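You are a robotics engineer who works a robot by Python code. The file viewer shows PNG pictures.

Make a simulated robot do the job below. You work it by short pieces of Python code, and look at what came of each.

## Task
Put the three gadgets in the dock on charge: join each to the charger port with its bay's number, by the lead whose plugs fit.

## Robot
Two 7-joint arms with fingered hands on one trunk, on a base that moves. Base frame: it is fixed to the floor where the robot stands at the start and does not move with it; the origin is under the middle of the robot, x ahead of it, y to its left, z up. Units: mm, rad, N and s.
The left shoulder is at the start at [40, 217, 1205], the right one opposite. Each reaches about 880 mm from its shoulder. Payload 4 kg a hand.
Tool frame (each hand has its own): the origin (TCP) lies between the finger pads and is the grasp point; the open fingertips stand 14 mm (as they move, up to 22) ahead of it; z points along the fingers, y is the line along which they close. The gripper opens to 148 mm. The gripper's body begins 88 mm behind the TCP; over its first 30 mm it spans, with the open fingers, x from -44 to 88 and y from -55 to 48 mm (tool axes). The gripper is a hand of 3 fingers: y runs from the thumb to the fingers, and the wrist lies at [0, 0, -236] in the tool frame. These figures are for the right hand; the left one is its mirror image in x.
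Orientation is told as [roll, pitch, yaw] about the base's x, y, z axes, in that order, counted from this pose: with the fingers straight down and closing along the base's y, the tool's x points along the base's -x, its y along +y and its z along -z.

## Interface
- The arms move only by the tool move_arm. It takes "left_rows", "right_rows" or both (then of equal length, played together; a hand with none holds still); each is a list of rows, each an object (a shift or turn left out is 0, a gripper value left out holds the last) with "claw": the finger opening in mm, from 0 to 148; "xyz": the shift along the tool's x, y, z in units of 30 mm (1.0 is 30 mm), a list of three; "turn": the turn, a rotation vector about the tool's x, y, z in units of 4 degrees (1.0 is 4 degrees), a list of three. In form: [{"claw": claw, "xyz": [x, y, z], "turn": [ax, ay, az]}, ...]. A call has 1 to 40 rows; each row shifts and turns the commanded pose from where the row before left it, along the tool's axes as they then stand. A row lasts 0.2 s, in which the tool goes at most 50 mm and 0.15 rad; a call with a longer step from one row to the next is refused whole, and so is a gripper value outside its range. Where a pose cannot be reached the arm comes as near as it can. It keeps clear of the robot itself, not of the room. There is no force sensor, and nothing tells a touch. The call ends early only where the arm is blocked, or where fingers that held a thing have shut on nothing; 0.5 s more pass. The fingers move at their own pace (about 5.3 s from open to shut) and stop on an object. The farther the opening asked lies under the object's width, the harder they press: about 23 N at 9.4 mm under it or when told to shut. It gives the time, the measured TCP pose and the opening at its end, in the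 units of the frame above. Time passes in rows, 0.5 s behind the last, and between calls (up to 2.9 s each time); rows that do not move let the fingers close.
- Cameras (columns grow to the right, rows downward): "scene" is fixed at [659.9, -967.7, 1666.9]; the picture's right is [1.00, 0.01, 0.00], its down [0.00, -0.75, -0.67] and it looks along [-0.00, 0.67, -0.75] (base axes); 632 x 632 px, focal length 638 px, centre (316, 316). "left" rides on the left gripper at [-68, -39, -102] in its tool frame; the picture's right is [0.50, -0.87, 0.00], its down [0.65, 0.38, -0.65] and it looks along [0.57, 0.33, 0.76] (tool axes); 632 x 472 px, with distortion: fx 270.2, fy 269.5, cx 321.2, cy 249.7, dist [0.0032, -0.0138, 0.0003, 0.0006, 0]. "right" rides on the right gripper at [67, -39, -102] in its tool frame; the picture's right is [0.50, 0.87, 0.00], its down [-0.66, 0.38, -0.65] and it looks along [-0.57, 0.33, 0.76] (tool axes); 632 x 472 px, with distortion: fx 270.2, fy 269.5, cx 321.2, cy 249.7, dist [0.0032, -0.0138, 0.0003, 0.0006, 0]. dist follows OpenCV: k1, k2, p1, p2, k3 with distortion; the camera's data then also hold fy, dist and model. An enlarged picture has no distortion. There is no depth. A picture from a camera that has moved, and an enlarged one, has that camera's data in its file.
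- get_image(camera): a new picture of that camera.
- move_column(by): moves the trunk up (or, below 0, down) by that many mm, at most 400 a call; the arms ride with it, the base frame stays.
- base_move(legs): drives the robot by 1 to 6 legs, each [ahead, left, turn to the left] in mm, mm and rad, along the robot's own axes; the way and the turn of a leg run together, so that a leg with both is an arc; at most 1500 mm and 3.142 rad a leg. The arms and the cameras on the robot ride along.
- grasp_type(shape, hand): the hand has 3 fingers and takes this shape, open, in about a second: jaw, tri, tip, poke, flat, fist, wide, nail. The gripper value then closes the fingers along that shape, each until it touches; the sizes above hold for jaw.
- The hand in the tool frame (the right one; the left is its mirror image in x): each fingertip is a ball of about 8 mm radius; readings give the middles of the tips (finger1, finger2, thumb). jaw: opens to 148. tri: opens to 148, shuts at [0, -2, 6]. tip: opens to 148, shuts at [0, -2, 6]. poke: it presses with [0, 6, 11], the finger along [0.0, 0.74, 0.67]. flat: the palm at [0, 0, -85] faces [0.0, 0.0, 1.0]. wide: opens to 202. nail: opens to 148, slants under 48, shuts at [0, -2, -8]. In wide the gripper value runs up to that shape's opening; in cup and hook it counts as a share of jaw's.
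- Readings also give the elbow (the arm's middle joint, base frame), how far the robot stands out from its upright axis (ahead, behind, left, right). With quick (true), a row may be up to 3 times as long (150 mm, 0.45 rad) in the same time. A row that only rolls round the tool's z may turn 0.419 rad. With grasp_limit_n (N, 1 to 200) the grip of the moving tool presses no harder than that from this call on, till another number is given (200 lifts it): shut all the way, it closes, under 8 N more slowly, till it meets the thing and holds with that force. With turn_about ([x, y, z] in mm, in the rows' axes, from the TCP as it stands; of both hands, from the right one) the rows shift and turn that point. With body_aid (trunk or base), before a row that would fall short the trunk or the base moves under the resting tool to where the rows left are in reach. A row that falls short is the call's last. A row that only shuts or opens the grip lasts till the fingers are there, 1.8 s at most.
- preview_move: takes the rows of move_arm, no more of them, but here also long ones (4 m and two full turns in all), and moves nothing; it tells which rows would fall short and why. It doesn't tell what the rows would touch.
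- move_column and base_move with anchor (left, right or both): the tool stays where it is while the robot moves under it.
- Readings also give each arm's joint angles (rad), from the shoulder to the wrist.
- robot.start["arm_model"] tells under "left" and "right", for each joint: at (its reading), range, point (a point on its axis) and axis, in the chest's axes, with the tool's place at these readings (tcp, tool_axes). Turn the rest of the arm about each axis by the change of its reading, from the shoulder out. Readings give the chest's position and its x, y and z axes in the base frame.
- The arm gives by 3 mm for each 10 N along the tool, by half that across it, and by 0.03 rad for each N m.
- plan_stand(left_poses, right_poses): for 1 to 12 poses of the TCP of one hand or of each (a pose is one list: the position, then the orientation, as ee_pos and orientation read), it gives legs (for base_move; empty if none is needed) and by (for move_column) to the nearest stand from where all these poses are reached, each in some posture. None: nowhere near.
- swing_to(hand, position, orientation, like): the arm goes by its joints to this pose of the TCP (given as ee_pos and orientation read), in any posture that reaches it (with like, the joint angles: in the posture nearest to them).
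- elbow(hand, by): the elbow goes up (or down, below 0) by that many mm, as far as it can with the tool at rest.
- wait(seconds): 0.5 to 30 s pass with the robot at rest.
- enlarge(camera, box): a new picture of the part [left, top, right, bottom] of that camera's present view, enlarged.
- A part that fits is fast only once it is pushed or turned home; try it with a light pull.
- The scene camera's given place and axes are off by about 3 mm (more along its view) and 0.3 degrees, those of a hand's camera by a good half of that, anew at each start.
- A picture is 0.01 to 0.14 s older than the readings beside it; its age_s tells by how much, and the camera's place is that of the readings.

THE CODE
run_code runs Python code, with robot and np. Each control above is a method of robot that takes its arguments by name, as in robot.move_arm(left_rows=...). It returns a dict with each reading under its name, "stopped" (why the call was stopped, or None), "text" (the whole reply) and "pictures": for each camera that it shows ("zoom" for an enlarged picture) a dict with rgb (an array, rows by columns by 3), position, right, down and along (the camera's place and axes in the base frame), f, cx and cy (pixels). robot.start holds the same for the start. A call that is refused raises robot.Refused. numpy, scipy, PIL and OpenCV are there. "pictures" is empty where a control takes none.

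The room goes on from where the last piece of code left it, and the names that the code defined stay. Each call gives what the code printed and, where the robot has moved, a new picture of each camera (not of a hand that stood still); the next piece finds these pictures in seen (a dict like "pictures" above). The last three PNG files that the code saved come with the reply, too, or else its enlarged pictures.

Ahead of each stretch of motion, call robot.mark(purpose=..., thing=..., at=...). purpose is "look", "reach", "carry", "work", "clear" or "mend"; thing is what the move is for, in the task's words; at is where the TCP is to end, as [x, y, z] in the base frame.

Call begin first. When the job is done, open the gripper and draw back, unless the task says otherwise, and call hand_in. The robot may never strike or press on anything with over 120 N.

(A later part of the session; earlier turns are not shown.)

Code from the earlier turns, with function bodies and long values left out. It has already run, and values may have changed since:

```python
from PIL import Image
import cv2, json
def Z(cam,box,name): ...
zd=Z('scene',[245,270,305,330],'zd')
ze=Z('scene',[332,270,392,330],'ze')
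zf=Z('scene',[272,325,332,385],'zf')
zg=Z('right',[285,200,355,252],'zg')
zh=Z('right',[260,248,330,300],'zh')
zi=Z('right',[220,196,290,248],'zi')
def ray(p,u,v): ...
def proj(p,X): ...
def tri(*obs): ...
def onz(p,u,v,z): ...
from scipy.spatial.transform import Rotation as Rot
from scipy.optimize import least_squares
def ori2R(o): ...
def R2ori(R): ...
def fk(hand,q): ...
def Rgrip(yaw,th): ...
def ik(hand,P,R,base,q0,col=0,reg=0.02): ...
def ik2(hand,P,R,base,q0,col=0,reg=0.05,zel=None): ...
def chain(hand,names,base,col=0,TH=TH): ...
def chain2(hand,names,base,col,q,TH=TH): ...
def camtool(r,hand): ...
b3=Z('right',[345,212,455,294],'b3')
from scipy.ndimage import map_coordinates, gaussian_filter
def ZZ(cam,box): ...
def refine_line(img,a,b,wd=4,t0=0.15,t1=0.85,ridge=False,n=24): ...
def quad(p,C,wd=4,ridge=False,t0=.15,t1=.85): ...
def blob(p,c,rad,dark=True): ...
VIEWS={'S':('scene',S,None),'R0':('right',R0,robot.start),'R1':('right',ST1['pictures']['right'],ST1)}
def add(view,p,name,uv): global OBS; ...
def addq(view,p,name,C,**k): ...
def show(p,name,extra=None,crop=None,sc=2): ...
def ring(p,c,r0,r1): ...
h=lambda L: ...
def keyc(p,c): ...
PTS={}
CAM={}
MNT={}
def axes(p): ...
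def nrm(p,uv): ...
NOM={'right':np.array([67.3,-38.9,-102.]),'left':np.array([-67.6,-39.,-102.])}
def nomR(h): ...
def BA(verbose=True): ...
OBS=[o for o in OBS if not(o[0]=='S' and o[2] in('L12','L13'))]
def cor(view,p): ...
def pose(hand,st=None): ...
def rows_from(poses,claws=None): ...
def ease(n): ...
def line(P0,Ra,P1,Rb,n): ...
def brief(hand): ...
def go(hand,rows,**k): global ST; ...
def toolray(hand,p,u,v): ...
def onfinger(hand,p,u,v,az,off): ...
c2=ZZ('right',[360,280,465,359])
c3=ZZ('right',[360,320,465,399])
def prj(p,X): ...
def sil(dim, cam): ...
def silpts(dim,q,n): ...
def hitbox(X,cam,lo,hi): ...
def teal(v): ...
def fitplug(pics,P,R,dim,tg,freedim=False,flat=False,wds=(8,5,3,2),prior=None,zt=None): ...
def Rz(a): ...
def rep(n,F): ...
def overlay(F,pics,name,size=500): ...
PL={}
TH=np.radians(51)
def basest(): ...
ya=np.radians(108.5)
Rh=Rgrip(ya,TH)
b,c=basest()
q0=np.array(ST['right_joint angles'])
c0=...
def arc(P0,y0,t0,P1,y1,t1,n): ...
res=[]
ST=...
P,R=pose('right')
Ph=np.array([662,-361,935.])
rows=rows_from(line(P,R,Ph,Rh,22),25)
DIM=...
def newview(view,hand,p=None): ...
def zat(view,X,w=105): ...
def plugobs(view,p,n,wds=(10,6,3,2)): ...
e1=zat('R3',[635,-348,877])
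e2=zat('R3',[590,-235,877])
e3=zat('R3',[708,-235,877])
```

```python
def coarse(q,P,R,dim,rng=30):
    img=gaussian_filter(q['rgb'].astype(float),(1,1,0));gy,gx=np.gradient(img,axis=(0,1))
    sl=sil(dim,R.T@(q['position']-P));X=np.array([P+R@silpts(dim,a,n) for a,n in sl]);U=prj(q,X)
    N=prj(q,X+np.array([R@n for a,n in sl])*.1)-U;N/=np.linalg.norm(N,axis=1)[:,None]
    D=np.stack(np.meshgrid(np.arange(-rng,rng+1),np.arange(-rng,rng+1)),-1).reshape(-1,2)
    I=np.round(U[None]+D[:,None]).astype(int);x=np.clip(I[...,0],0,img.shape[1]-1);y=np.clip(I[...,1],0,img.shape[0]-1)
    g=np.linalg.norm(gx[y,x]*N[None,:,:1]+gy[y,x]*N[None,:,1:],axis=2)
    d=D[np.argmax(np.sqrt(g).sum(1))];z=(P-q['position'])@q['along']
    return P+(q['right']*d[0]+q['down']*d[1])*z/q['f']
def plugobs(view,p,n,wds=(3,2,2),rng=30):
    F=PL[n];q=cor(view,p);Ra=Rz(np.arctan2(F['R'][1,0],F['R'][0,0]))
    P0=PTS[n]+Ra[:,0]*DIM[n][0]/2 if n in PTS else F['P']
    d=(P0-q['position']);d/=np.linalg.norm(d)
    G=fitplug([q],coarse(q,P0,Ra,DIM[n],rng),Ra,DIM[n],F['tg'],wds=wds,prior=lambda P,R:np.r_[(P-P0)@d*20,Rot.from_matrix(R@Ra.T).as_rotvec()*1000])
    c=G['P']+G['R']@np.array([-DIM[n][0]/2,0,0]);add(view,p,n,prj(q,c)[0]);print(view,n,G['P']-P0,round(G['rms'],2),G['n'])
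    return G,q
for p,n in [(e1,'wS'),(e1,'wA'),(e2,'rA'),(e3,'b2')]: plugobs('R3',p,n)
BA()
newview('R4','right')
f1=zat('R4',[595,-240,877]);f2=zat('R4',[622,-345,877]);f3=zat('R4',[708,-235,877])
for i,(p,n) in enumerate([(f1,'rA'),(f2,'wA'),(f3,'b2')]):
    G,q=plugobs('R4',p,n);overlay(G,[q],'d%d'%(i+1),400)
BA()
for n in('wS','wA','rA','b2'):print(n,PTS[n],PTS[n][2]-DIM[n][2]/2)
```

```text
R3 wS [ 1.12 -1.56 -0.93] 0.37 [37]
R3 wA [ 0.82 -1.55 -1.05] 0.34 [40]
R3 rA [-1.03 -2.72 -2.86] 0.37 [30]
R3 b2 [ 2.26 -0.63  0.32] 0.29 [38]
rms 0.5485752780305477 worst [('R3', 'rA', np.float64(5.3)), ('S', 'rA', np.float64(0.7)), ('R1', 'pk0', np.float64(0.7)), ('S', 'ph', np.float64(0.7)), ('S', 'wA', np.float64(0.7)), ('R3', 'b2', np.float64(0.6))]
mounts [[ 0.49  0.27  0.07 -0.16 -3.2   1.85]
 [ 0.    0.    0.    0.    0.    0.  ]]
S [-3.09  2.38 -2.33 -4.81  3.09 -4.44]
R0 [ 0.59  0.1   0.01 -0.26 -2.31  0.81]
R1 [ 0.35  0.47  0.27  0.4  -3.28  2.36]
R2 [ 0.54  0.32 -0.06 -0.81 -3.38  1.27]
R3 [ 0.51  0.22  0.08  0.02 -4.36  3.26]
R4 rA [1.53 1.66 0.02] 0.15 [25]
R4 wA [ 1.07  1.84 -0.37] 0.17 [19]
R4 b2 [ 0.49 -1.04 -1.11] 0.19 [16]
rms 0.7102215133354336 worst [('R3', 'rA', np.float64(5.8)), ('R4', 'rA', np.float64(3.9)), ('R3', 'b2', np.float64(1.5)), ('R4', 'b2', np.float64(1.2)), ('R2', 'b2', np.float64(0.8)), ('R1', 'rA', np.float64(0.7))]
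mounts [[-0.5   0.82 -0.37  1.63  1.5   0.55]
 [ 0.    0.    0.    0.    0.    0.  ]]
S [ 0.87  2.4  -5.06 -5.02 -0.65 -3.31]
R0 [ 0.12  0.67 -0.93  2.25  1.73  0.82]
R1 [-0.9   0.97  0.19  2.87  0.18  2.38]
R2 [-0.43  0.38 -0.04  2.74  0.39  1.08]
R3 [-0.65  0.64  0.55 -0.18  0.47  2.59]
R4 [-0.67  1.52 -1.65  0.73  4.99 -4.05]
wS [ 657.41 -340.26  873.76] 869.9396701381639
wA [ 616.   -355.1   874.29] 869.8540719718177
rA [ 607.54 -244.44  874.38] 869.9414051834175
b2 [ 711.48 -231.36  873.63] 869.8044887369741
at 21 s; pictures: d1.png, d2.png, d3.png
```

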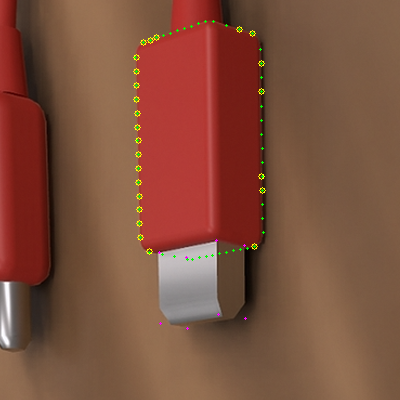

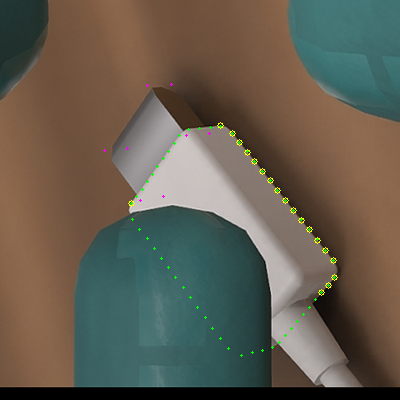

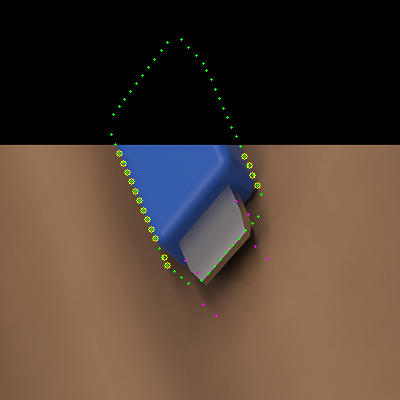

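```python
COL={'r':np.array([1,-1.35,0]),'b':np.array([-.3,-.5,1.]),'w':np.array([0,.3,.7])}
CUR=['w']
def coarse(q,P,R,dim,rng=30):
    img=gaussian_filter(q['rgb'].astype(float)@COL[CUR[0]],1);gy,gx=np.gradient(img)
    sl=sil(dim,R.T@(q['position']-P));X=np.array([P+R@silpts(dim,a,n) for a,n in sl]);U=prj(q,X)
    N=prj(q,X+np.array([R@n for a,n in sl])*.1)-U;N/=np.linalg.norm(N,axis=1)[:,None]
    D=np.stack(np.meshgrid(np.arange(-rng,rng+1),np.arange(-rng,rng+1)),-1).reshape(-1,2)
    I=np.round(U[None]+D[:,None]).astype(int);x=np.clip(I[...,0],0,img.shape[1]-1);y=np.clip(I[...,1],0,img.shape[0]-1)
    g=np.maximum(0,-(gx[y,x]*N[None,:,0]+gy[y,x]*N[None,:,1]))*(x==I[...,0])*(y==I[...,1])
    d=D[np.argmax(np.sqrt(g).sum(1))];z=(P-q['position'])@q['along']
    return P+(q['right']*d[0]+q['down']*d[1])*z/q['f']
def fitplug(pics,P,R,dim,tg,freedim=False,flat=False,wds=(8,5,3,2),prior=None,zt=None,occ=None):
    P=np.array(P,float);dim=np.array(dim,float)
    imgs=[gaussian_filter(p['rgb'].astype(float),(0.8,0.8,0)) for p in pics]
    for wd in wds:
        M=[]
        for p,img in zip(pics,imgs):
            cam=R.T@(p['position']-P);sc=max(1,p['f']/np.linalg.norm(cam)/5);Q=[];Nn=[];U=[];N2=[]
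            for q,n in sil(dim,cam):
                X=silpts(dim,q,n)
                if hitbox(X,cam,[0,-tg[1]/2-.4,-tg[2]/2-.4],[tg[0]+.3,tg[1]/2+.4,tg[2]/2+.4]) or hitbox(X,cam,[-dim[0]-14,-3.4,-3.4],[-dim[0],3.4,3.4]):continue
                if occ and occ(P+R@X,p['position']):continue
                u,u2=prj(p,np.array([P+R@X,P+R@(X+n*.1)]));n2=(u2-u)/np.linalg.norm(u2-u)
                if not(4<u[0]<img.shape[1]-5 and 4<u[1]<img.shape[0]-5):continue
                ss=np.arange(-wd*sc,wd*sc+.01,.2);pts=u+ss[:,None]*n2
                v=np.stack([map_coordinates(img[...,k],[pts[:,1],pts[:,0]],order=3,mode='nearest',prefilter=False) for k in range(3)],1)
                if teal(v[:len(v)//3]).mean()>.3:continue
                g=-np.gradient(v@COL[CUR[0]]);i=np.argmax(g)
                if i in(0,len(g)-1) or g[i]<0.6:continue
                Q.append(q);Nn.append(n);U.append(pts[i]);N2.append(n2)
            if Q:M.append((p,np.array(Q),np.array(Nn),np.array(U),np.array(N2),sc))
        def un(x): return P+x[:3],Rot.from_rotvec(x[3:6]/20).as_matrix()@R,dim+x[6:9]
        def f(x):
            P1,R1,d1=un(x);e=np.concatenate([((prj(p,P1+silpts(d1,Q,Nn)@R1.T)-U)*N2).sum(1)/np.sqrt(sc) for p,Q,Nn,U,N2,sc in M])
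            e=e/(1+(e/.5)**2)**.35
            ex=[x[6:9]*(0.05 if freedim else 100),x[:6]*0.02]
            if flat: ex.append(R1[2,:2]*300)
            if zt is not None: ex.append([(P1[2]-R1[2,0]*d1[0]/2-d1[2]/2-zt)*5])
            if prior: ex.append(prior(P1,R1))
            return np.r_[e,np.concatenate(ex)]
        s=least_squares(f,np.zeros(9));P,R,dim=un(s.x)
    n=sum(len(m[1]) for m in M);cov=np.sqrt(np.diag(np.linalg.inv(s.jac.T@s.jac)))
    return dict(P=P,R=R,dim=dim,tg=tg,M=M,rms=np.sqrt((s.fun[:n]**2).mean()),n=[len(m[1]) for m in M],sd=cov[:6])
_po=plugobs
def plugobs(view,p,n,**k):
    CUR[0]=n[0];return _po(view,p,n,**k)
ALLP=[('S',zf,['wS','wA']),('R0',zi,['wS','wA']),('R1',b3,['wS','wA','rA','b2']),('R2',c2,['wS','wA','rA']),('S',zd,['rA']),('R0',zg,['rA']),('S',ze,['b2']),('R0',zh,['b2']),('R2',c3,['b2']),('R3',e1,['wS','wA']),('R3',e2,['rA']),('R3',e3,['b2']),('R4',f1,['rA']),('R4',f2,['wA']),('R4',f3,['b2'])]
tiles=[]
for v,p,ns in ALLP:
    for n in ns:
        G,q=plugobs(v,p,n,rng=40)
        if v in('R3','R4'): overlay(G,[q],'t',300);tiles.append(np.array(Image.open('t.png')))
Image.fromarray(np.vstack([np.hstack(tiles[:4]),np.hstack(tiles[3:])])).save('t.png')
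BA()
for n in('wS','wA','rA','b2'):print(n,PTS[n],PTS[n][2]-DIM[n][2]/2)
```

```text
S wS [ 0.   -0.08 -0.07] 0.33 [39]
S wA [-0.12 -0.14 -0.1 ] 0.43 [42]
R0 wS [ 0.01 -0.02  0.01] 0.18 [33]
R0 wA [ 0.07 -0.11  0.03] 0.17 [35]
R1 wS [-0.01  0.05  0.03] 0.18 [36]
R1 wA [ 0.06 -0.09 -0.02] 0.18 [36]
R1 rA [1.86 3.05 3.26] 0.19 [30]
R1 b2 [-0.09  0.15  0.06] 0.15 [36]
R2 wS [-0.02  0.07  0.05] 0.21 [35]
R2 wA [ 0.1  -0.09 -0.01] 0.2 [35]
R2 rA [ 0.07 -0.01  0.04] 0.26 [42]
S rA [0.13 0.03 0.02] 0.22 [38]
R0 rA [ 0.07 -0.03  0.03] 0.19 [38]
S b2 [-0.01  0.15  0.14] 0.27 [42]
R0 b2 [-0.02  0.1   0.02] 0.14 [34]
R2 b2 [-0.14  0.2   0.09] 0.11 [35]
R3 wS [-0.03  0.05  0.03] 0.32 [37]
R3 wA [-0.01  0.    0.  ] 0.32 [40]
R3 rA [0.38 0.04 0.06] 0.15 [38]
R3 b2 [0.13 0.15 0.22] 0.22 [38]
R4 rA [0.19 0.97 0.67] 0.21 [33]
R4 wA [0.08 0.38 0.05] 0.08 [16]
R4 b2 [-0.16 -2.98 -2.81] 0.0 [1]
rms 1.0604838791315156 worst [('R4', 'b2', np.float64(8.3)), ('R4', 'rA', np.float64(4.8)), ('R1', 'rA', np.float64(4.7)), ('R3', 'b2', np.float64(1.9)), ('R0', 'rA', np.float64(1.3)), ('R2', 'b2', np.float64(1.1))]
mounts [[-0.41  1.03 -1.6   1.95  1.85 -0.79]
 [ 0.    0.    0.    0.    0.    0.  ]]
S [ 2.43  1.84 -7.47 -5.37 -2.22 -3.18]
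R0 [ 0.59  0.98 -2.14  3.24  2.34 -0.03]
R1 [-0.74  0.85 -0.71  3.   -0.04  0.89]
R2 [-0.57  0.34 -1.04  3.86  0.83  0.35]
R3 [-0.69  1.15 -0.44 -1.43  1.04  0.75]
R4 [-0.71  1.91 -3.8   1.39  5.39 -6.02]
wS [ 657.29 -339.9   873.3 ] 869.4759058820922
wA [ 615.77 -354.93  873.88] 869.4409876921193
rA [ 607.4  -243.33  873.85] 869.4089363395659
b2 [ 711.44 -230.64  873.  ] 869.1706795701566
at 21 s; pictures: t.png
```

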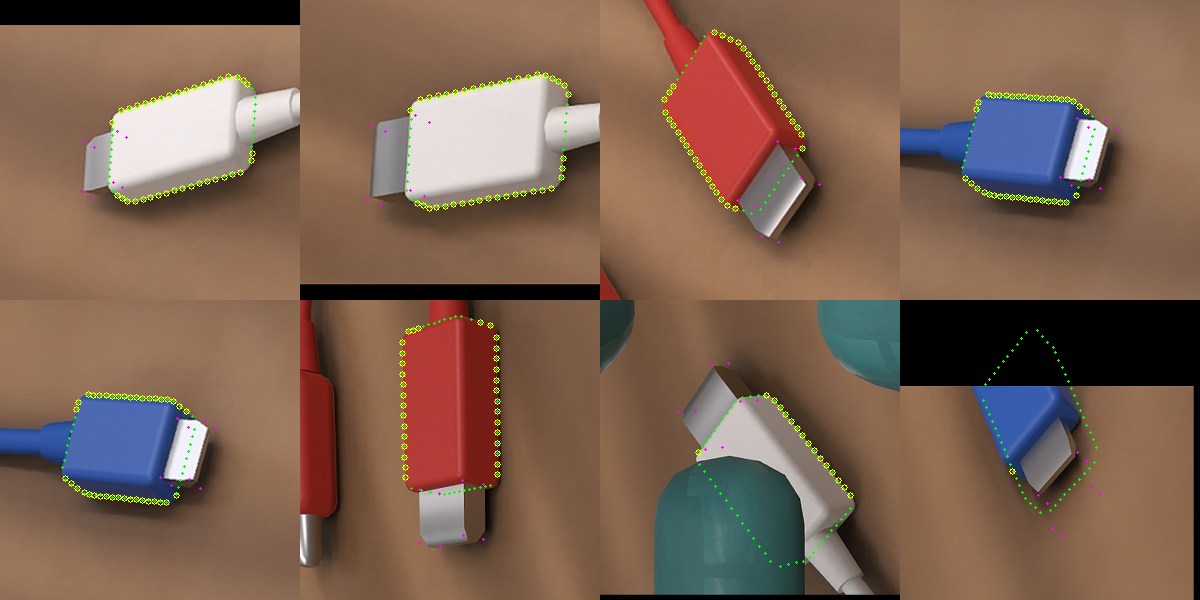

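```python
OBS=[o for o in OBS if (o[0],o[2]) not in [('R4','b2'),('R1','rA')]]
BA()
G,q=plugobs('R4',f3,'b2',rng=25);overlay(G,[q],'t',300);plugobs('R1',b3,'rA',rng=4)
BA()
for n in('wS','wA','rA','b2'):print(n,PTS[n],PTS[n][2]-DIM[n][2]/2)
for v in VIEWS:
    if v!='S':
        hd,p,st=VIEWS[v];P,R=pose(hd,st);print(v,R.T@(p['position']-P),Rot.from_matrix(nomR(hd).T@R.T@axes(p)).as_rotvec()*1000)
```

```text
rms 0.2013974872921041 worst [('S', 'ph', np.float64(0.7)), ('R1', 'pk0', np.float64(0.7)), ('R0', 'ph', np.float64(0.5)), ('S', 'wA', np.float64(0.5)), ('R0', 'RL1', np.float64(0.4)), ('R0', 'pk0', np.float64(0.3))]
mounts [[ 0.17  0.59  0.34  0.24 -0.38  0.88]
 [ 0.    0.    0.    0.    0.    0.  ]]
S [-0.73  3.05 -3.04 -3.79  1.12 -4.73]
R0 [ 0.71  0.46 -0.12  0.54  0.42  0.61]
R1 [-0.08  0.64  0.78  0.89 -0.81  1.98]
R2 [ 0.23  0.34  0.63  0.21 -0.58  0.81]
R3 [-0.3   0.19  0.59 -0.18 -0.56  0.36]
R4 [ 0.31  1.34 -0.15 -0.23 -0.41  0.81]
R4 b2 [ 0.03 -0.15 -0.15] 0.22 [18]
R1 rA [-0.03  0.02  0.01] 0.19 [42]
rms 0.2007396376258386 worst [('S', 'ph', np.float64(0.7)), ('R1', 'pk0', np.float64(0.7)), ('R0', 'ph', np.float64(0.5)), ('S', 'wA', np.float64(0.4)), ('R3', 'b2', np.float64(0.4)), ('R0', 'RL1', np.float64(0.3))]
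mounts [[ 0.08  0.6   0.34  0.39 -0.    0.9 ]
 [ 0.    0.    0.    0.    0.    0.  ]]
S [-0.39  3.01 -3.27 -3.89  0.79 -4.44]
R0 [ 0.62  0.48 -0.14  0.73  0.7   0.73]
R1 [-0.19  0.65  0.81  1.11 -0.6   2.11]
R2 [ 0.14  0.33  0.64  0.54 -0.32  0.96]
R3 [-0.37  0.23  0.6  -0.23 -0.29  0.58]
R4 [ 0.19  1.34 -0.2  -0.15  0.51  0.27]
wS [ 657.62 -339.97  874.37] 870.541660397418
wA [ 616.32 -354.86  874.79] 870.3535150222817
rA [ 608.04 -244.24  874.95] 870.5064649784582
b2 [ 711.6  -231.07  874.48] 870.6576029769311
R0 [  66.32  -37.63 -100.64] [ 1.09 -2.19 -0.19]
R1 [  67.3   -38.09 -102.71] [ 0.05 -1.86 -1.11]
R2 [  66.93  -38.63 -102.81] [ 0.52 -0.43 -1.08]
R3 [  67.73  -38.46 -100.41] [ 0.24  0.07 -0.41]
R4 [  69.29  -40.13 -100.47] [ 0.42 -0.7  -0.23]
at 21 s; pictures: t.png
```

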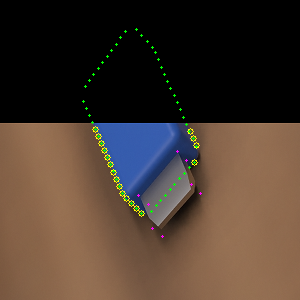

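```python
def avgview(hand,p,st):
    P,R=pose(hand,st);q=dict(p);q['position']=(p['position']+P+R@NOM[hand])/2
    A=Rot.from_matrix(np.array([axes(p),R@nomR(hand)])).mean().as_matrix();q['right'],q['down'],q['along']=A.T;return q
RAW={}
for v in list(VIEWS):
    if v!='S':
        hd,p,st=VIEWS[v];RAW[v]=p;VIEWS[v]=(hd,avgview(hd,p,st),st)
def newview(view,hand,p=None):
    p=p or robot.get_image(camera=hand)['pictures'][hand];RAW[view]=p;p=avgview(hand,p,ST);VIEWS[view]=(hand,p,ST);m=MNT[hand];A0=axes(p)
    CAM[view]=(p['position']+A0@m[:3],A0@Rot.from_rotvec(m[3:]/1000).as_matrix())
BA()
def tcp(view):
    hd=VIEWS[view][0];C,A=CAM[view];m=MNT[hd];A0=A@Rot.from_rotvec(-m[3:]/1000).as_matrix();R=A0@nomR(hd).T
    return C-A0@m[:3]-R@NOM[hd],R
for v in RAW:
    hd,p,st=VIEWS[v];P,R=tcp(v);print(v,P-pose(hd,st)[0],P+R@NOM[hd]-RAW[v]['position'])
ZT=np.mean([PTS[n][2]-DIM[n][2]/2 for n in('wS','wA','rA','b2')]);print(ZT)
def grasp_pose(c,ya,dim,back=4.2,th=None,dz=0):
    R=Rgrip(ya,th or TH);u=Rz(ya)[:,0];pin=np.array(c)-u*(dim[0]/2-back);pin[2]=ZT+8+dz
    return pin-R@np.array([0,(dim[1]/2+8)*.577,5.8]),R
Pg,Rg=grasp_pose(PTS['wS'],ya,DIM['wS']);print(Pg)
P,R=tcp('R4')
robot.mark(purpose='reach',thing='white lead, small plug',at=Pg.tolist())
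go('right',rows_from(line(P,R,Pg+[0,0,4],Rg,6)))
newview('R5','right');g1=zat('R5',PTS['wS']);g2=zat('R5',PTS['rA']);g3=zat('R5',PTS['wA'])
```

```text
rms 0.19189260682128365 worst [('S', 'ph', np.float64(0.7)), ('R1', 'pk0', np.float64(0.7)), ('R0', 'ph', np.float64(0.5)), ('R0', 'pk0', np.float64(0.3)), ('S', 'wA', np.float64(0.3)), ('R0', 'RL1', np.float64(0.3))]
mounts [[-0.29  0.43 -0.1   0.26  0.16  0.87]
 [ 0.    0.    0.    0.    0.    0.  ]]
S [-0.99  3.51 -3.89 -3.51  0.94 -4.55]
R0 [ 0.05  0.27 -0.2   0.98  0.83  0.95]
R1 [-0.53  0.52  0.09  0.62 -0.71  1.84]
R2 [-0.22  0.33 -0.04  0.24 -0.06  0.69]
R3 [-0.44  0.31  0.27 -0.7   0.28  0.82]
R4 [-0.31  0.76 -0.62  0.21  0.46  0.2 ]
R0 [ 0.07  0.72 -0.8 ] [-0.82 -0.44  0.65]
R1 [0.37 0.07 0.24] [ 0.29 -0.52 -0.44]
R2 [0.14 0.11 0.28] [-0.25 -0.1  -0.51]
R3 [ 0.21  0.68 -0.86] [-0.45 -0.    0.49]
R4 [0.84 0.88 0.45] [-0.44 -1.63  0.44]
870.964712043209
[ 659.43 -347.15  888.97]
t 23.4 stop None pos [656.7, -345.3, 893.5] ori [-0.889, -0.008, -2.814] open 23.7 
 tips [[17.2, 9.6, 5.3], [-16.9, 10.0, 5.6], [-0.2, -20.0, 6.0]] q [1.754, 0.559, -1.946, 0.958, -0.937, 1.773, -2.206] el [441.4, -585.0, 1072.1] chest [86.9, -200.6, 1024.2]
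at 23 s; pictures: scene, right, 058_zoom.png, 059_zoom.png, 060_zoom.png
```

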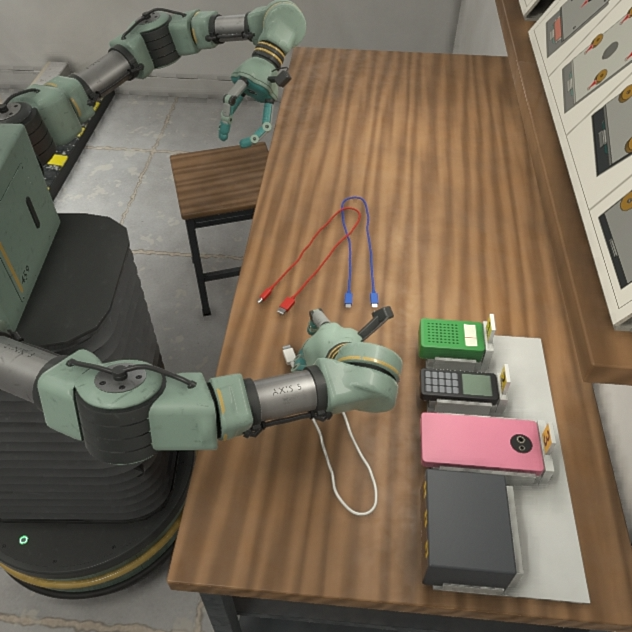

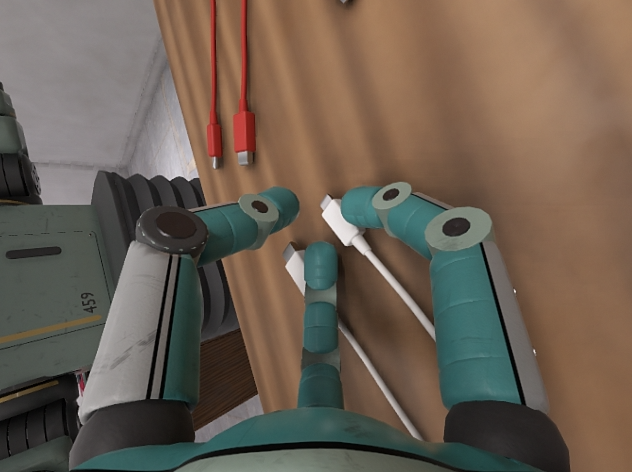

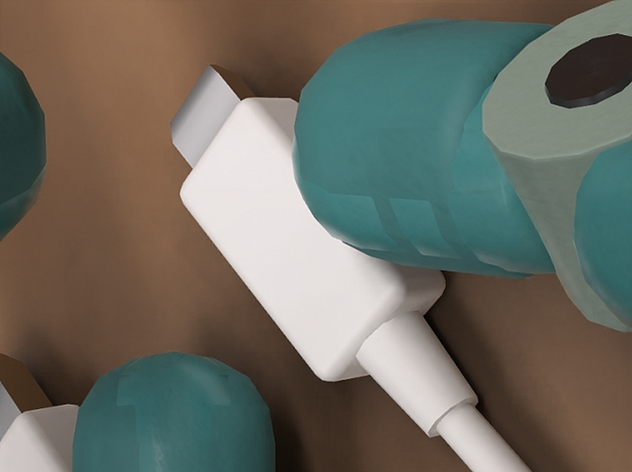

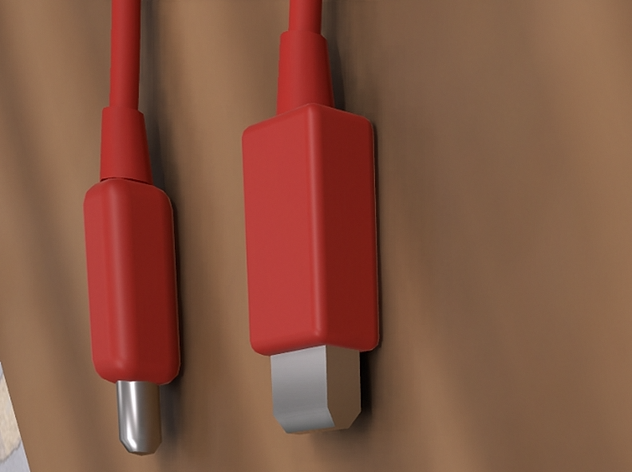

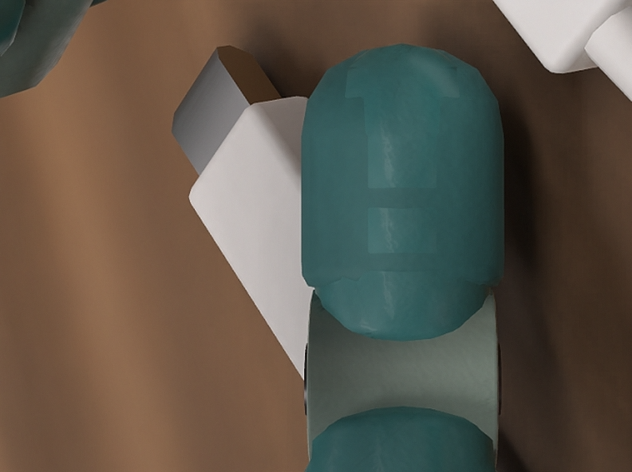

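```python
G,q=plugobs('R5',g1,'wS');plugobs('R5',g2,'rA')
BA();P,R=tcp('R5');print(P,R2ori(R))
ZT=np.mean([PTS[n][2]-DIM[n][2]/2 for n in('wS','wA','rA','b2')]);print(ZT)
def tipsw(view):
    hd,_,st=VIEWS[view];P,R=tcp(view);return P+np.array(st[hd+'_fingertips'])@R.T
print((tipsw('R5')-PTS['wS'])@Rz(ya),tipsw('R5')[:,2]-8-ZT)
def drawtips(view,p,name):
    q=cor(view,p);im=cv2.resize(p['rgb'],None,fx=2,fy=2,interpolation=cv2.INTER_CUBIC)
    for X in tipsw(view):
        d=X-q['position'];d/=np.linalg.norm(d);a=np.cross(d,[0,0,1.]);a/=np.linalg.norm(a);b=np.cross(d,a)
        for t in np.linspace(0,6.283,70):
            u=prj(q,X+8*(a*np.cos(t)+b*np.sin(t)))[0];cv2.circle(im,(int(u[0]*2+1),int(u[1]*2+1)),1,(255,255,0),-1)
    Image.fromarray(im).save(name+'.png')
g4=ZZ('right',[250,170,400,282]);drawtips('R5',g4,'d1')
CUR[0]='w';G=fitplug([cor('R5',g1)],PTS['wS']+Rz(ya)[:,0]*11.85,Rz(ya),DIM['wS'],[6.3,8,3],wds=(3,2,2));rep('wS',G);overlay(G,[G['M'][0][0]],'d2',700)
print(PTS['wS']+Rz(ya)[:,0]*11.85)
```

```text
R5 wS [-0.66  0.29  0.61] 0.29 [22]
R5 rA [-0.45  0.08  0.63] 0.3 [35]
rms 0.19197990218701455 worst [('S', 'ph', np.float64(0.7)), ('R1', 'pk0', np.float64(0.7)), ('R0', 'ph', np.float64(0.5)), ('S', 'wA', np.float64(0.4)), ('R0', 'RL1', np.float64(0.4)), ('R0', 'pk0', np.float64(0.3))]
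mounts [[-0.28  0.59 -0.37  0.19  0.09  0.55]
 [ 0.    0.    0.    0.    0.    0.  ]]
S [-1.18  3.26 -3.79 -3.54  0.93 -4.84]
R0 [ 0.03  0.39 -0.47  0.99  0.76  0.67]
R1 [-0.5   0.68 -0.19  0.59 -0.69  1.55]
R2 [-0.22  0.52 -0.36  0.13 -0.06  0.4 ]
R3 [-0.55  0.45  0.08 -0.81  0.05  0.48]
R4 [-0.61  0.93 -0.79  0.04  0.19 -0.19]
R5 [ 0.17  0.65 -0.54  0.23  0.34  0.49]
[ 657.46 -344.95  894.65] [-0.89 -0.01 -2.81]
871.4544252612225
[[ -6.08 -16.2    8.4 ]
 [ -6.26  17.91   8.16]
 [ 13.01   1.12  31.1 ]] [ 4.27  4.03 26.96]
wS [ 653.92 -329.71  876.15] rpy [  1.12  -0.31 108.27] dim [23.7  12.35  7.65] bottom 872.26 rms 0.11 [23] sd [0.67 0.43 0.79 0.92 0.69 0.53]
[ 653.23 -329.39  875.32]
at 23 s; pictures: d1.png, d2.png
```

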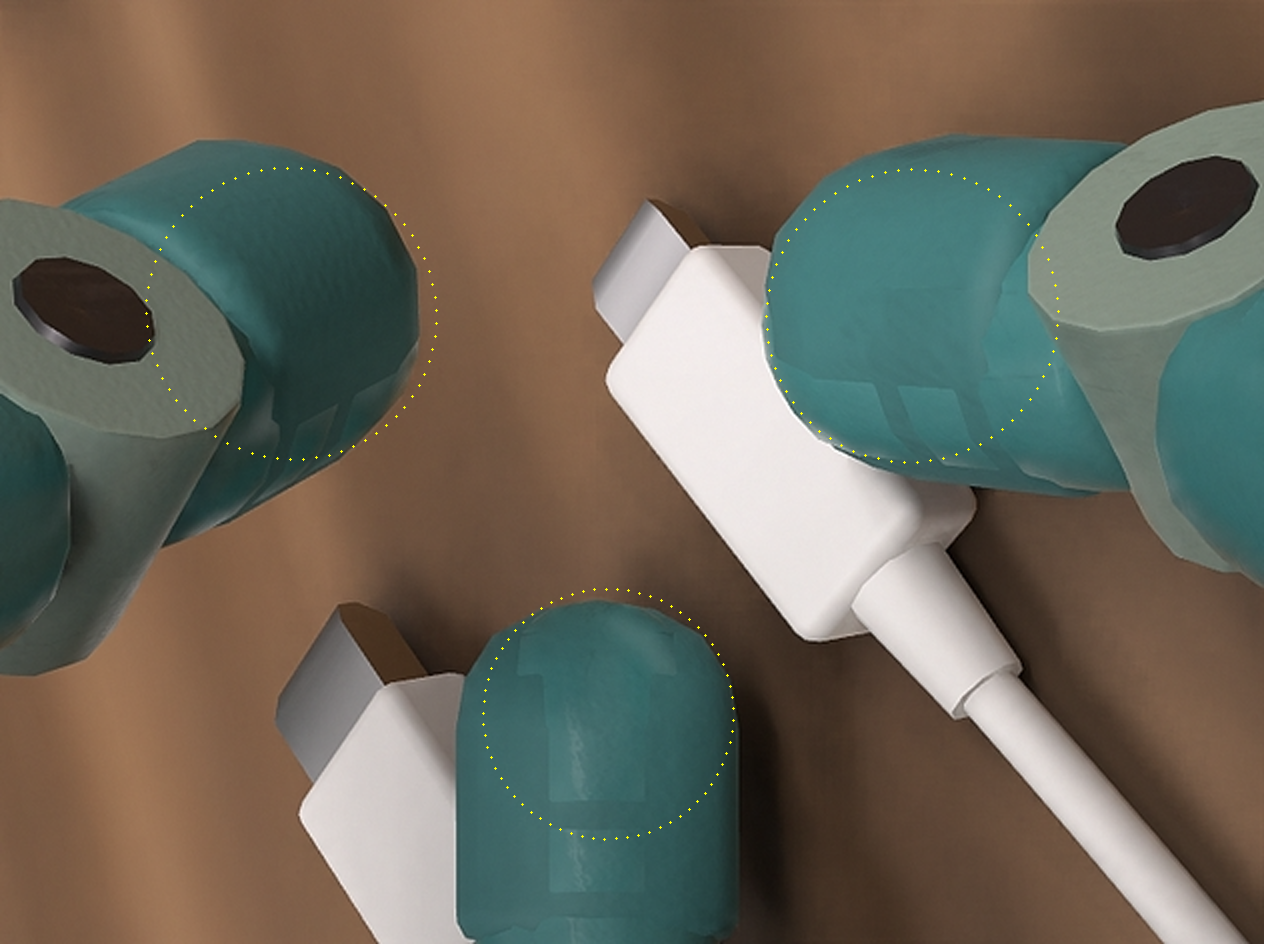

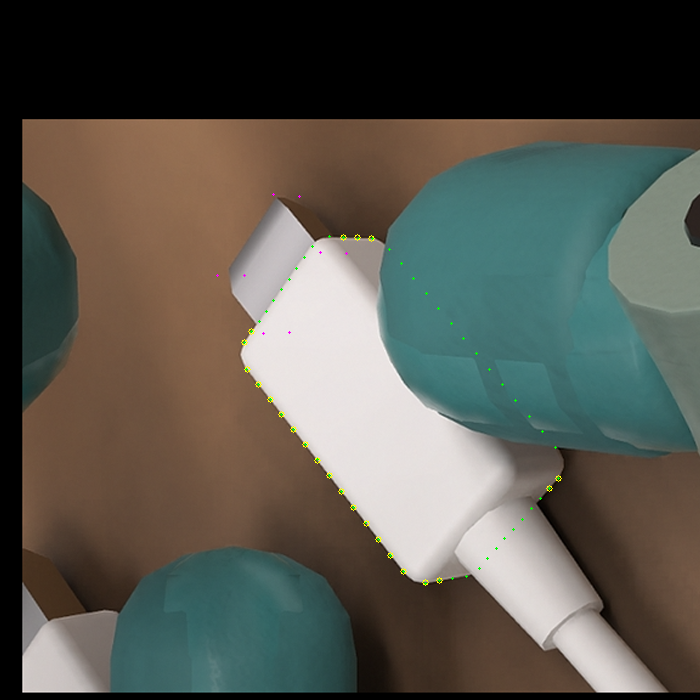

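```python
def shifts(R,D,claws=None):
    rows=[]
    for i,d in enumerate(D):
        row={'xyz':(R.T@np.array(d,float)/30).tolist()}
        if claws is not None and claws[i] is not None: row['claw']=float(claws[i])
        rows.append(row)
    return rows
U=Rz(ya)
go('right',shifts(R,[U@[-1.8,-.6,-2],U@[-.8,-.25,-2],[0,0,-1.3],[0,0,0],[0,0,0]],[None,None,0,0,0]))
newview('R6','right');g1=zat('R6',PTS['wS']);g2=zat('R6',PTS['rA']);g4=ZZ('right',[250,170,400,282]);drawtips('R6',g4,'d1')
```

```text
t 25.1 stop None pos [658.4, -347.8, 889.1] ori [-0.889, -0.008, -2.814] open 6.4 
 tips [[12.1, 5.1, 4.7], [-12.1, 4.8, 5.0], [-0.8, -3.2, 3.2]] q [1.744, 0.557, -1.946, 0.942, -0.942, 1.78, -2.224] el [445.3, -586.9, 1071.9] chest [86.9, -200.6, 1024.2]
at 25 s; pictures: scene, right, d1.png
```

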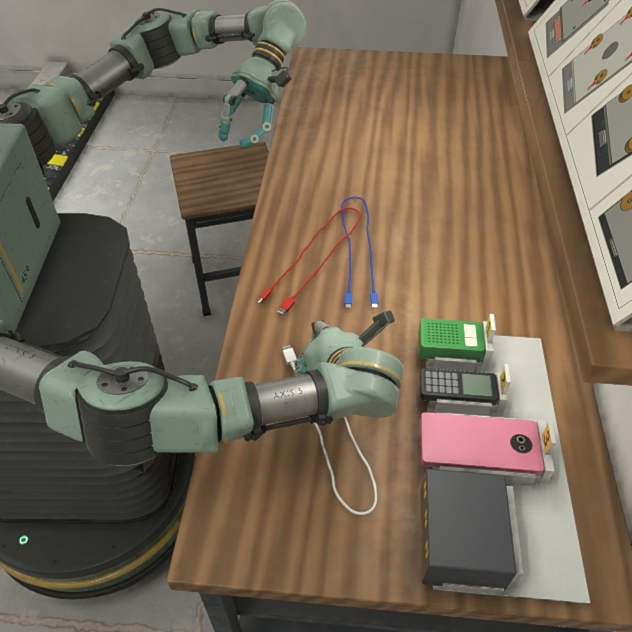

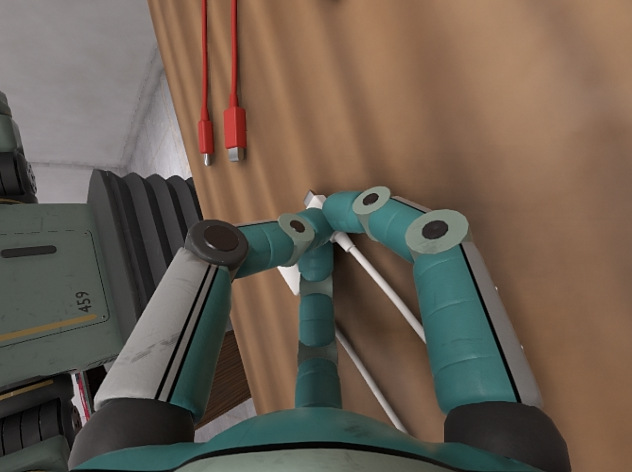

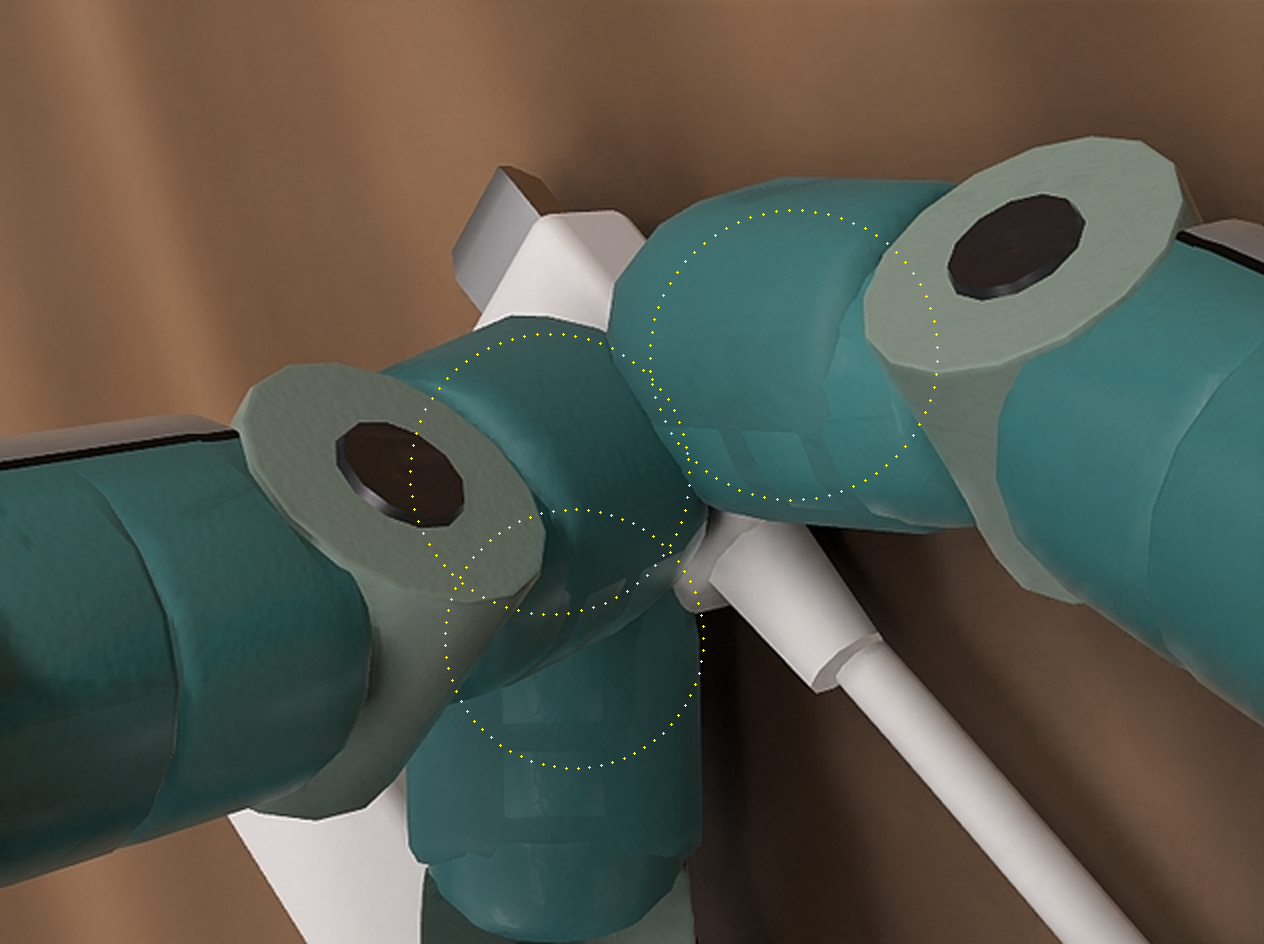

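```python
plugobs('R6',g2,'rA');BA(False);P,R=tcp('R6');print(P)
print((tipsw('R6')-PTS['wS'])@Rz(ya),tipsw('R6')[:,2]-8-ZT)
CUR[0]='w';q=cor('R6',g1);G=dict(P=PTS['wS']+Rz(ya)[:,0]*11.85,R=Rz(ya),dim=DIM['wS'],tg=[6.3,8,3]);overlay(G,[q],'d2',900)
```

```text
R6 rA [0.04 0.42 0.42] 0.3 [35]
[ 658.73 -347.99  889.13]
[[ -7.12 -11.35   6.74]
 [ -6.79  12.85   6.98]
 [ -3.1    1.51  14.24]] [ 2.66  2.89 10.15]
at 25 s; pictures: d2.png
```

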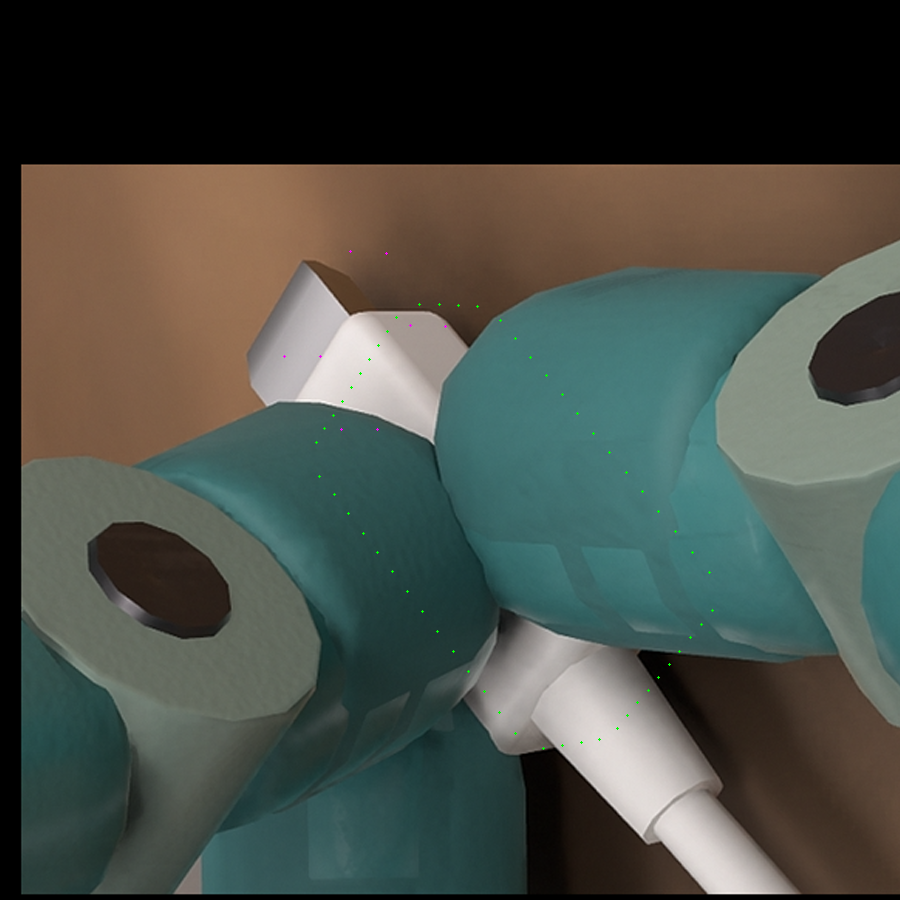

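```python
def port(n): return PTS['ph'].copy() if n=='ph' else np.mean([PTS[n+str(i)] for i in range(4)],0)
YD=np.arctan2(*(PTS['d76']-PTS['d06'])[[1,0]]);print(np.degrees(YD),port('ra'))
robot.mark(purpose='carry',thing='white lead, small plug',at=(port('ra')+Rz(YD)@[-35,0,14]).tolist())
g1_old=g1
go('right',rows_from(line(P,R,P+[8,0,36],Rgrip(ya-0.25,TH),5)))
newview('R7','right');BOX=[275,170,380,248];g1=ZZ('right',BOX)
```

```text
-4.625708561626986 [ 815.68 -342.26  908.38]
t 26.9 stop None pos [668.5, -349.0, 922.9] ori [-0.897, 0.005, -3.068] open 9.9 
 tips [[7.1, 4.7, 3.0], [-7.6, 4.6, 3.2], [-0.2, -5.9, 3.3]] q [1.84, 0.686, -1.944, 1.187, -0.824, 1.429, -1.833] el [411.7, -624.9, 1096.4] chest [86.8, -200.7, 1023.7]
at 27 s; pictures: scene, right, 071_zoom.png
```

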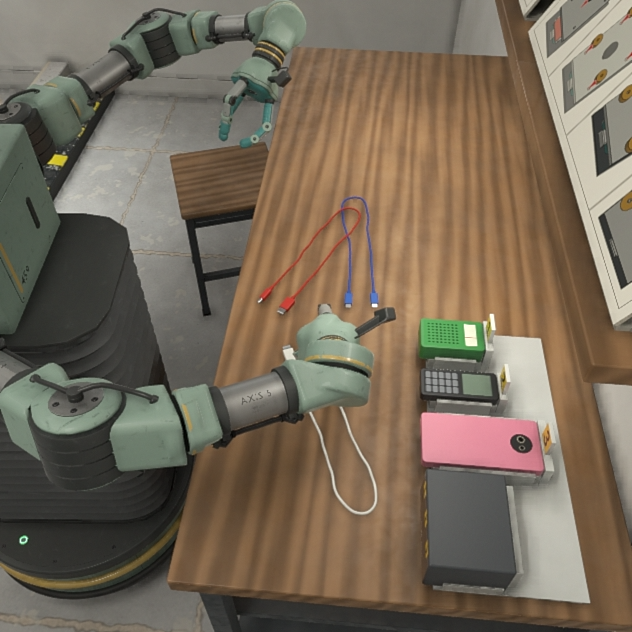

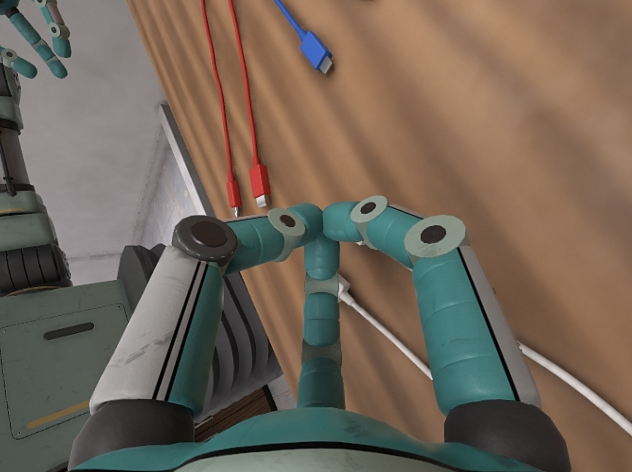

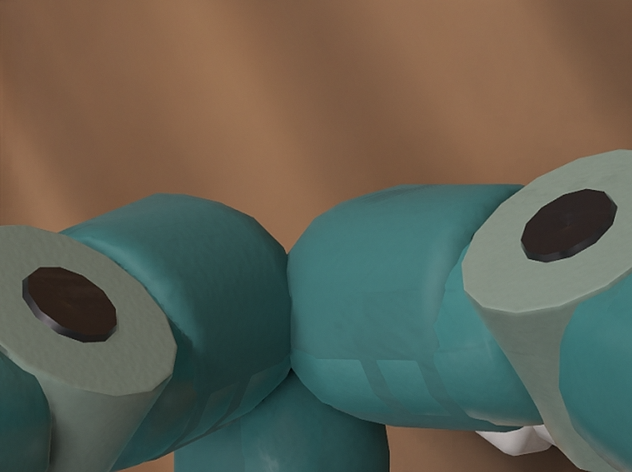

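```python
plugobs('R7',zat('R7',PTS['rA']),'rA');plugobs('R7',zat('R7',PTS['b2']),'b2');BA()
ZT=np.mean([PTS[n][2]-DIM[n][2]/2 for n in('wS','wA','rA','b2')]);print(ZT)
print(onz(cor('R7',g1),512,450,ZT+7),PTS['wS']+Rz(ya)@[11.5,5.8,3.5])
P,R=tcp('R7');Pg,Rg=grasp_pose(PTS['wS'],ya,DIM['wS'])
robot.mark(purpose='mend',thing='white lead, small plug',at=Pg.tolist())
go('right',rows_from(line(P,R,Pg+[0,0,13],Rg,5),26))
newview('R8','right');g1=zat('R8',PTS['wS']);g2=zat('R8',PTS['rA'])
```

```text
R7 rA [ 0.21  0.07 -0.14] 0.29 [35]
R7 b2 [ 0.25 -0.01 -0.06] 0.19 [39]
rms 0.19034776364360778 worst [('S', 'ph', np.float64(0.7)), ('R1', 'pk0', np.float64(0.7)), ('R0', 'ph', np.float64(0.5)), ('S', 'wA', np.float64(0.4)), ('R0', 'RL1', np.float64(0.4)), ('R0', 'pk0', np.float64(0.3))]
mounts [[-0.26  0.66 -0.33  0.16  0.11  0.53]
 [ 0.    0.    0.    0.    0.    0.  ]]
S [-1.16  3.23 -3.7  -3.5   0.94 -4.86]
R0 [ 0.04  0.44 -0.44  0.95  0.77  0.68]
R1 [-0.48  0.74 -0.15  0.55 -0.66  1.56]
R2 [-0.19  0.59 -0.33  0.08 -0.03  0.4 ]
R3 [-0.58  0.43  0.11 -0.7  -0.01  0.4 ]
R4 [-0.65  0.91 -0.82  0.15  0.16 -0.25]
R5 [ 0.13  0.62 -0.57  0.33  0.26  0.47]
R6 [-0.    0.82 -0.17 -0.1   0.45  0.6 ]
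R7 [-0.36  0.76 -0.3   0.01 -0.04  0.49]
871.5283979620165
[ 655.06 -351.09  878.53] [ 647.87 -331.52  878.89]
t 30.6 stop None pos [658.2, -348.3, 903.9] ori [-0.89, -0.006, -2.823] open 25.8 
 tips [[19.1, 10.0, 5.7], [-17.8, 10.8, 4.9], [0.5, -20.9, 5.9]] q [1.78, 0.56, -1.963, 0.96, -0.92, 1.777, -2.203] el [440.6, -587.0, 1079.9] chest [87.0, -200.5, 1023.7]
at 31 s; pictures: scene, right, 074_zoom.png, 077_zoom.png, 078_zoom.png
```

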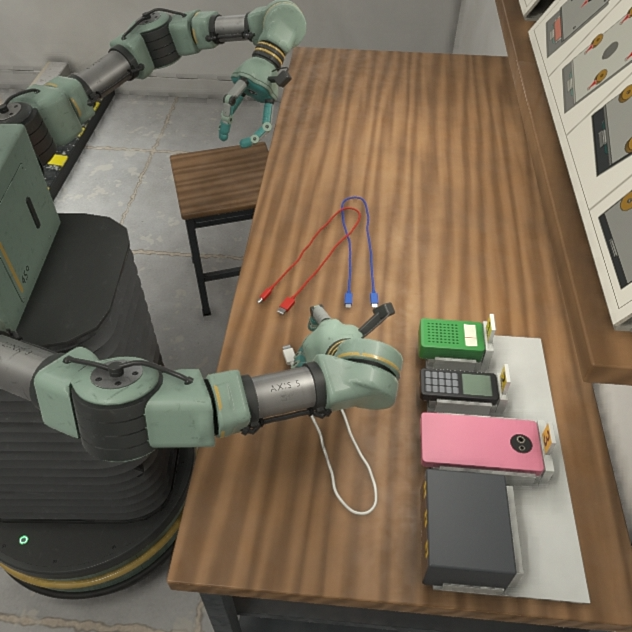

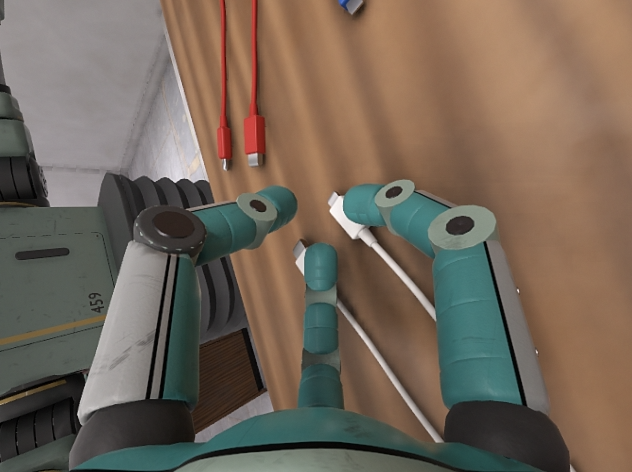

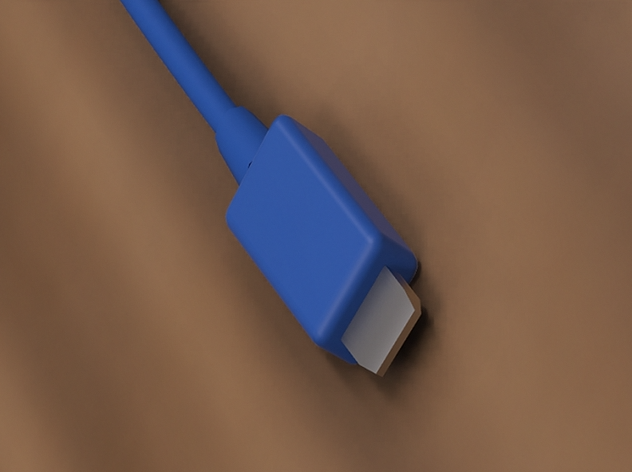

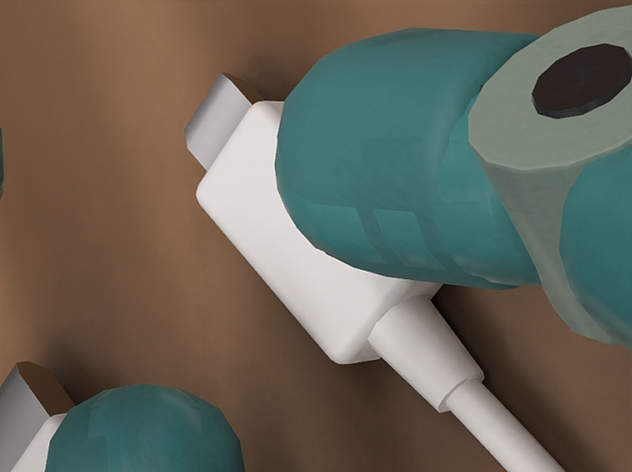

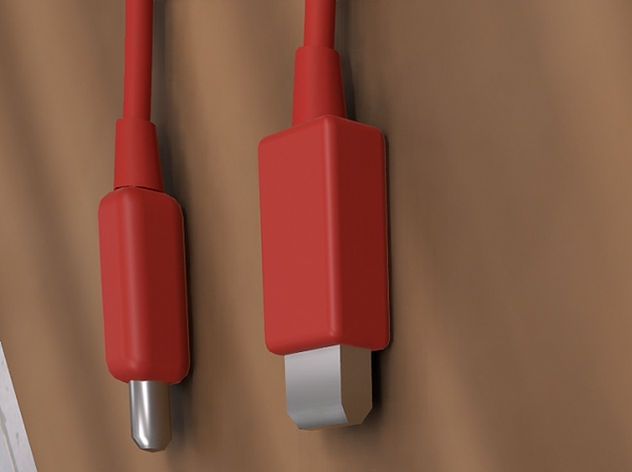

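```python
plugobs('R8',g2,'rA');BA(False)
ZT=np.mean([PTS[n][2]-DIM[n][2]/2 for n in('wS','wA','rA','b2')])
CUR[0]='w';q=cor('R8',g1);P0=coarse(q,PTS['wS']+Rz(ya)[:,0]*11.85,Rz(ya),DIM['wS'],40)
G=fitplug([q],P0,Rz(ya),DIM['wS'],[6.3,8,3],wds=(5,3,2,2),flat=True,zt=ZT);rep('wS',G)
ya=np.arctan2(G['R'][1,0],G['R'][0,0]);cS=G['P']-G['R'][:,0]*11.85
P,R=tcp('R8');Pg,Rg=grasp_pose(cS,ya,DIM['wS'],back=4.5);print(P,Pg)
rows=rows_from(line(P,R,Pg+[0,0,1.5],Rg,4))+shifts(Rg,[[0,0,-1.2],[0,0,-1.0],[0,0,-.7],[0,0,0]],[21,16,11,11])
go('right',rows)
newview('R9','right');g1=zat('R9',PTS['wS']);g2=zat('R9',PTS['rA']);plugobs('R9',g2,'rA');BA(False)
print(tcp('R9')[0],(tipsw('R9')-cS)@Rz(ya),tipsw('R9')[:,2]-8-ZT)
G.pop('M');overlay(G,[cor('R9',g1)],'d2',900)
```

```text
R8 rA [ 0.14 -0.69 -0.86] 0.23 [35]
wS [ 652.59 -328.05  875.27] rpy [  0.    -0.01 109.56] dim [23.7  12.35  7.65] bottom 871.44 rms 0.27 [21] sd [0.18 0.13 0.2  0.07 0.07 0.14]
[ 658.66 -347.14  904.86] [ 658.8  -345.54  889.42]
t 34.1 stop None pos [658.7, -346.7, 887.9] ori [-0.887, -0.002, -2.8] open 12.3 
 tips [[11.7, 2.3, 4.5], [-10.5, 2.0, 3.7], [-0.2, -6.8, 2.2]] q [1.745, 0.546, -1.962, 0.934, -0.934, 1.785, -2.246] el [443.7, -584.8, 1073.4] chest [86.9, -200.7, 1023.7]
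R9 rA [-0.28 -0.14  0.2 ] 0.28 [35]
[ 659.35 -346.4   887.43] [[ -5.66 -11.93   7.54]
 [ -6.11  10.27   8.28]
 [ -1.71  -0.03  16.05]] [ 3.39  4.14 11.9 ]
at 34 s; pictures: scene, right, d2.png
```

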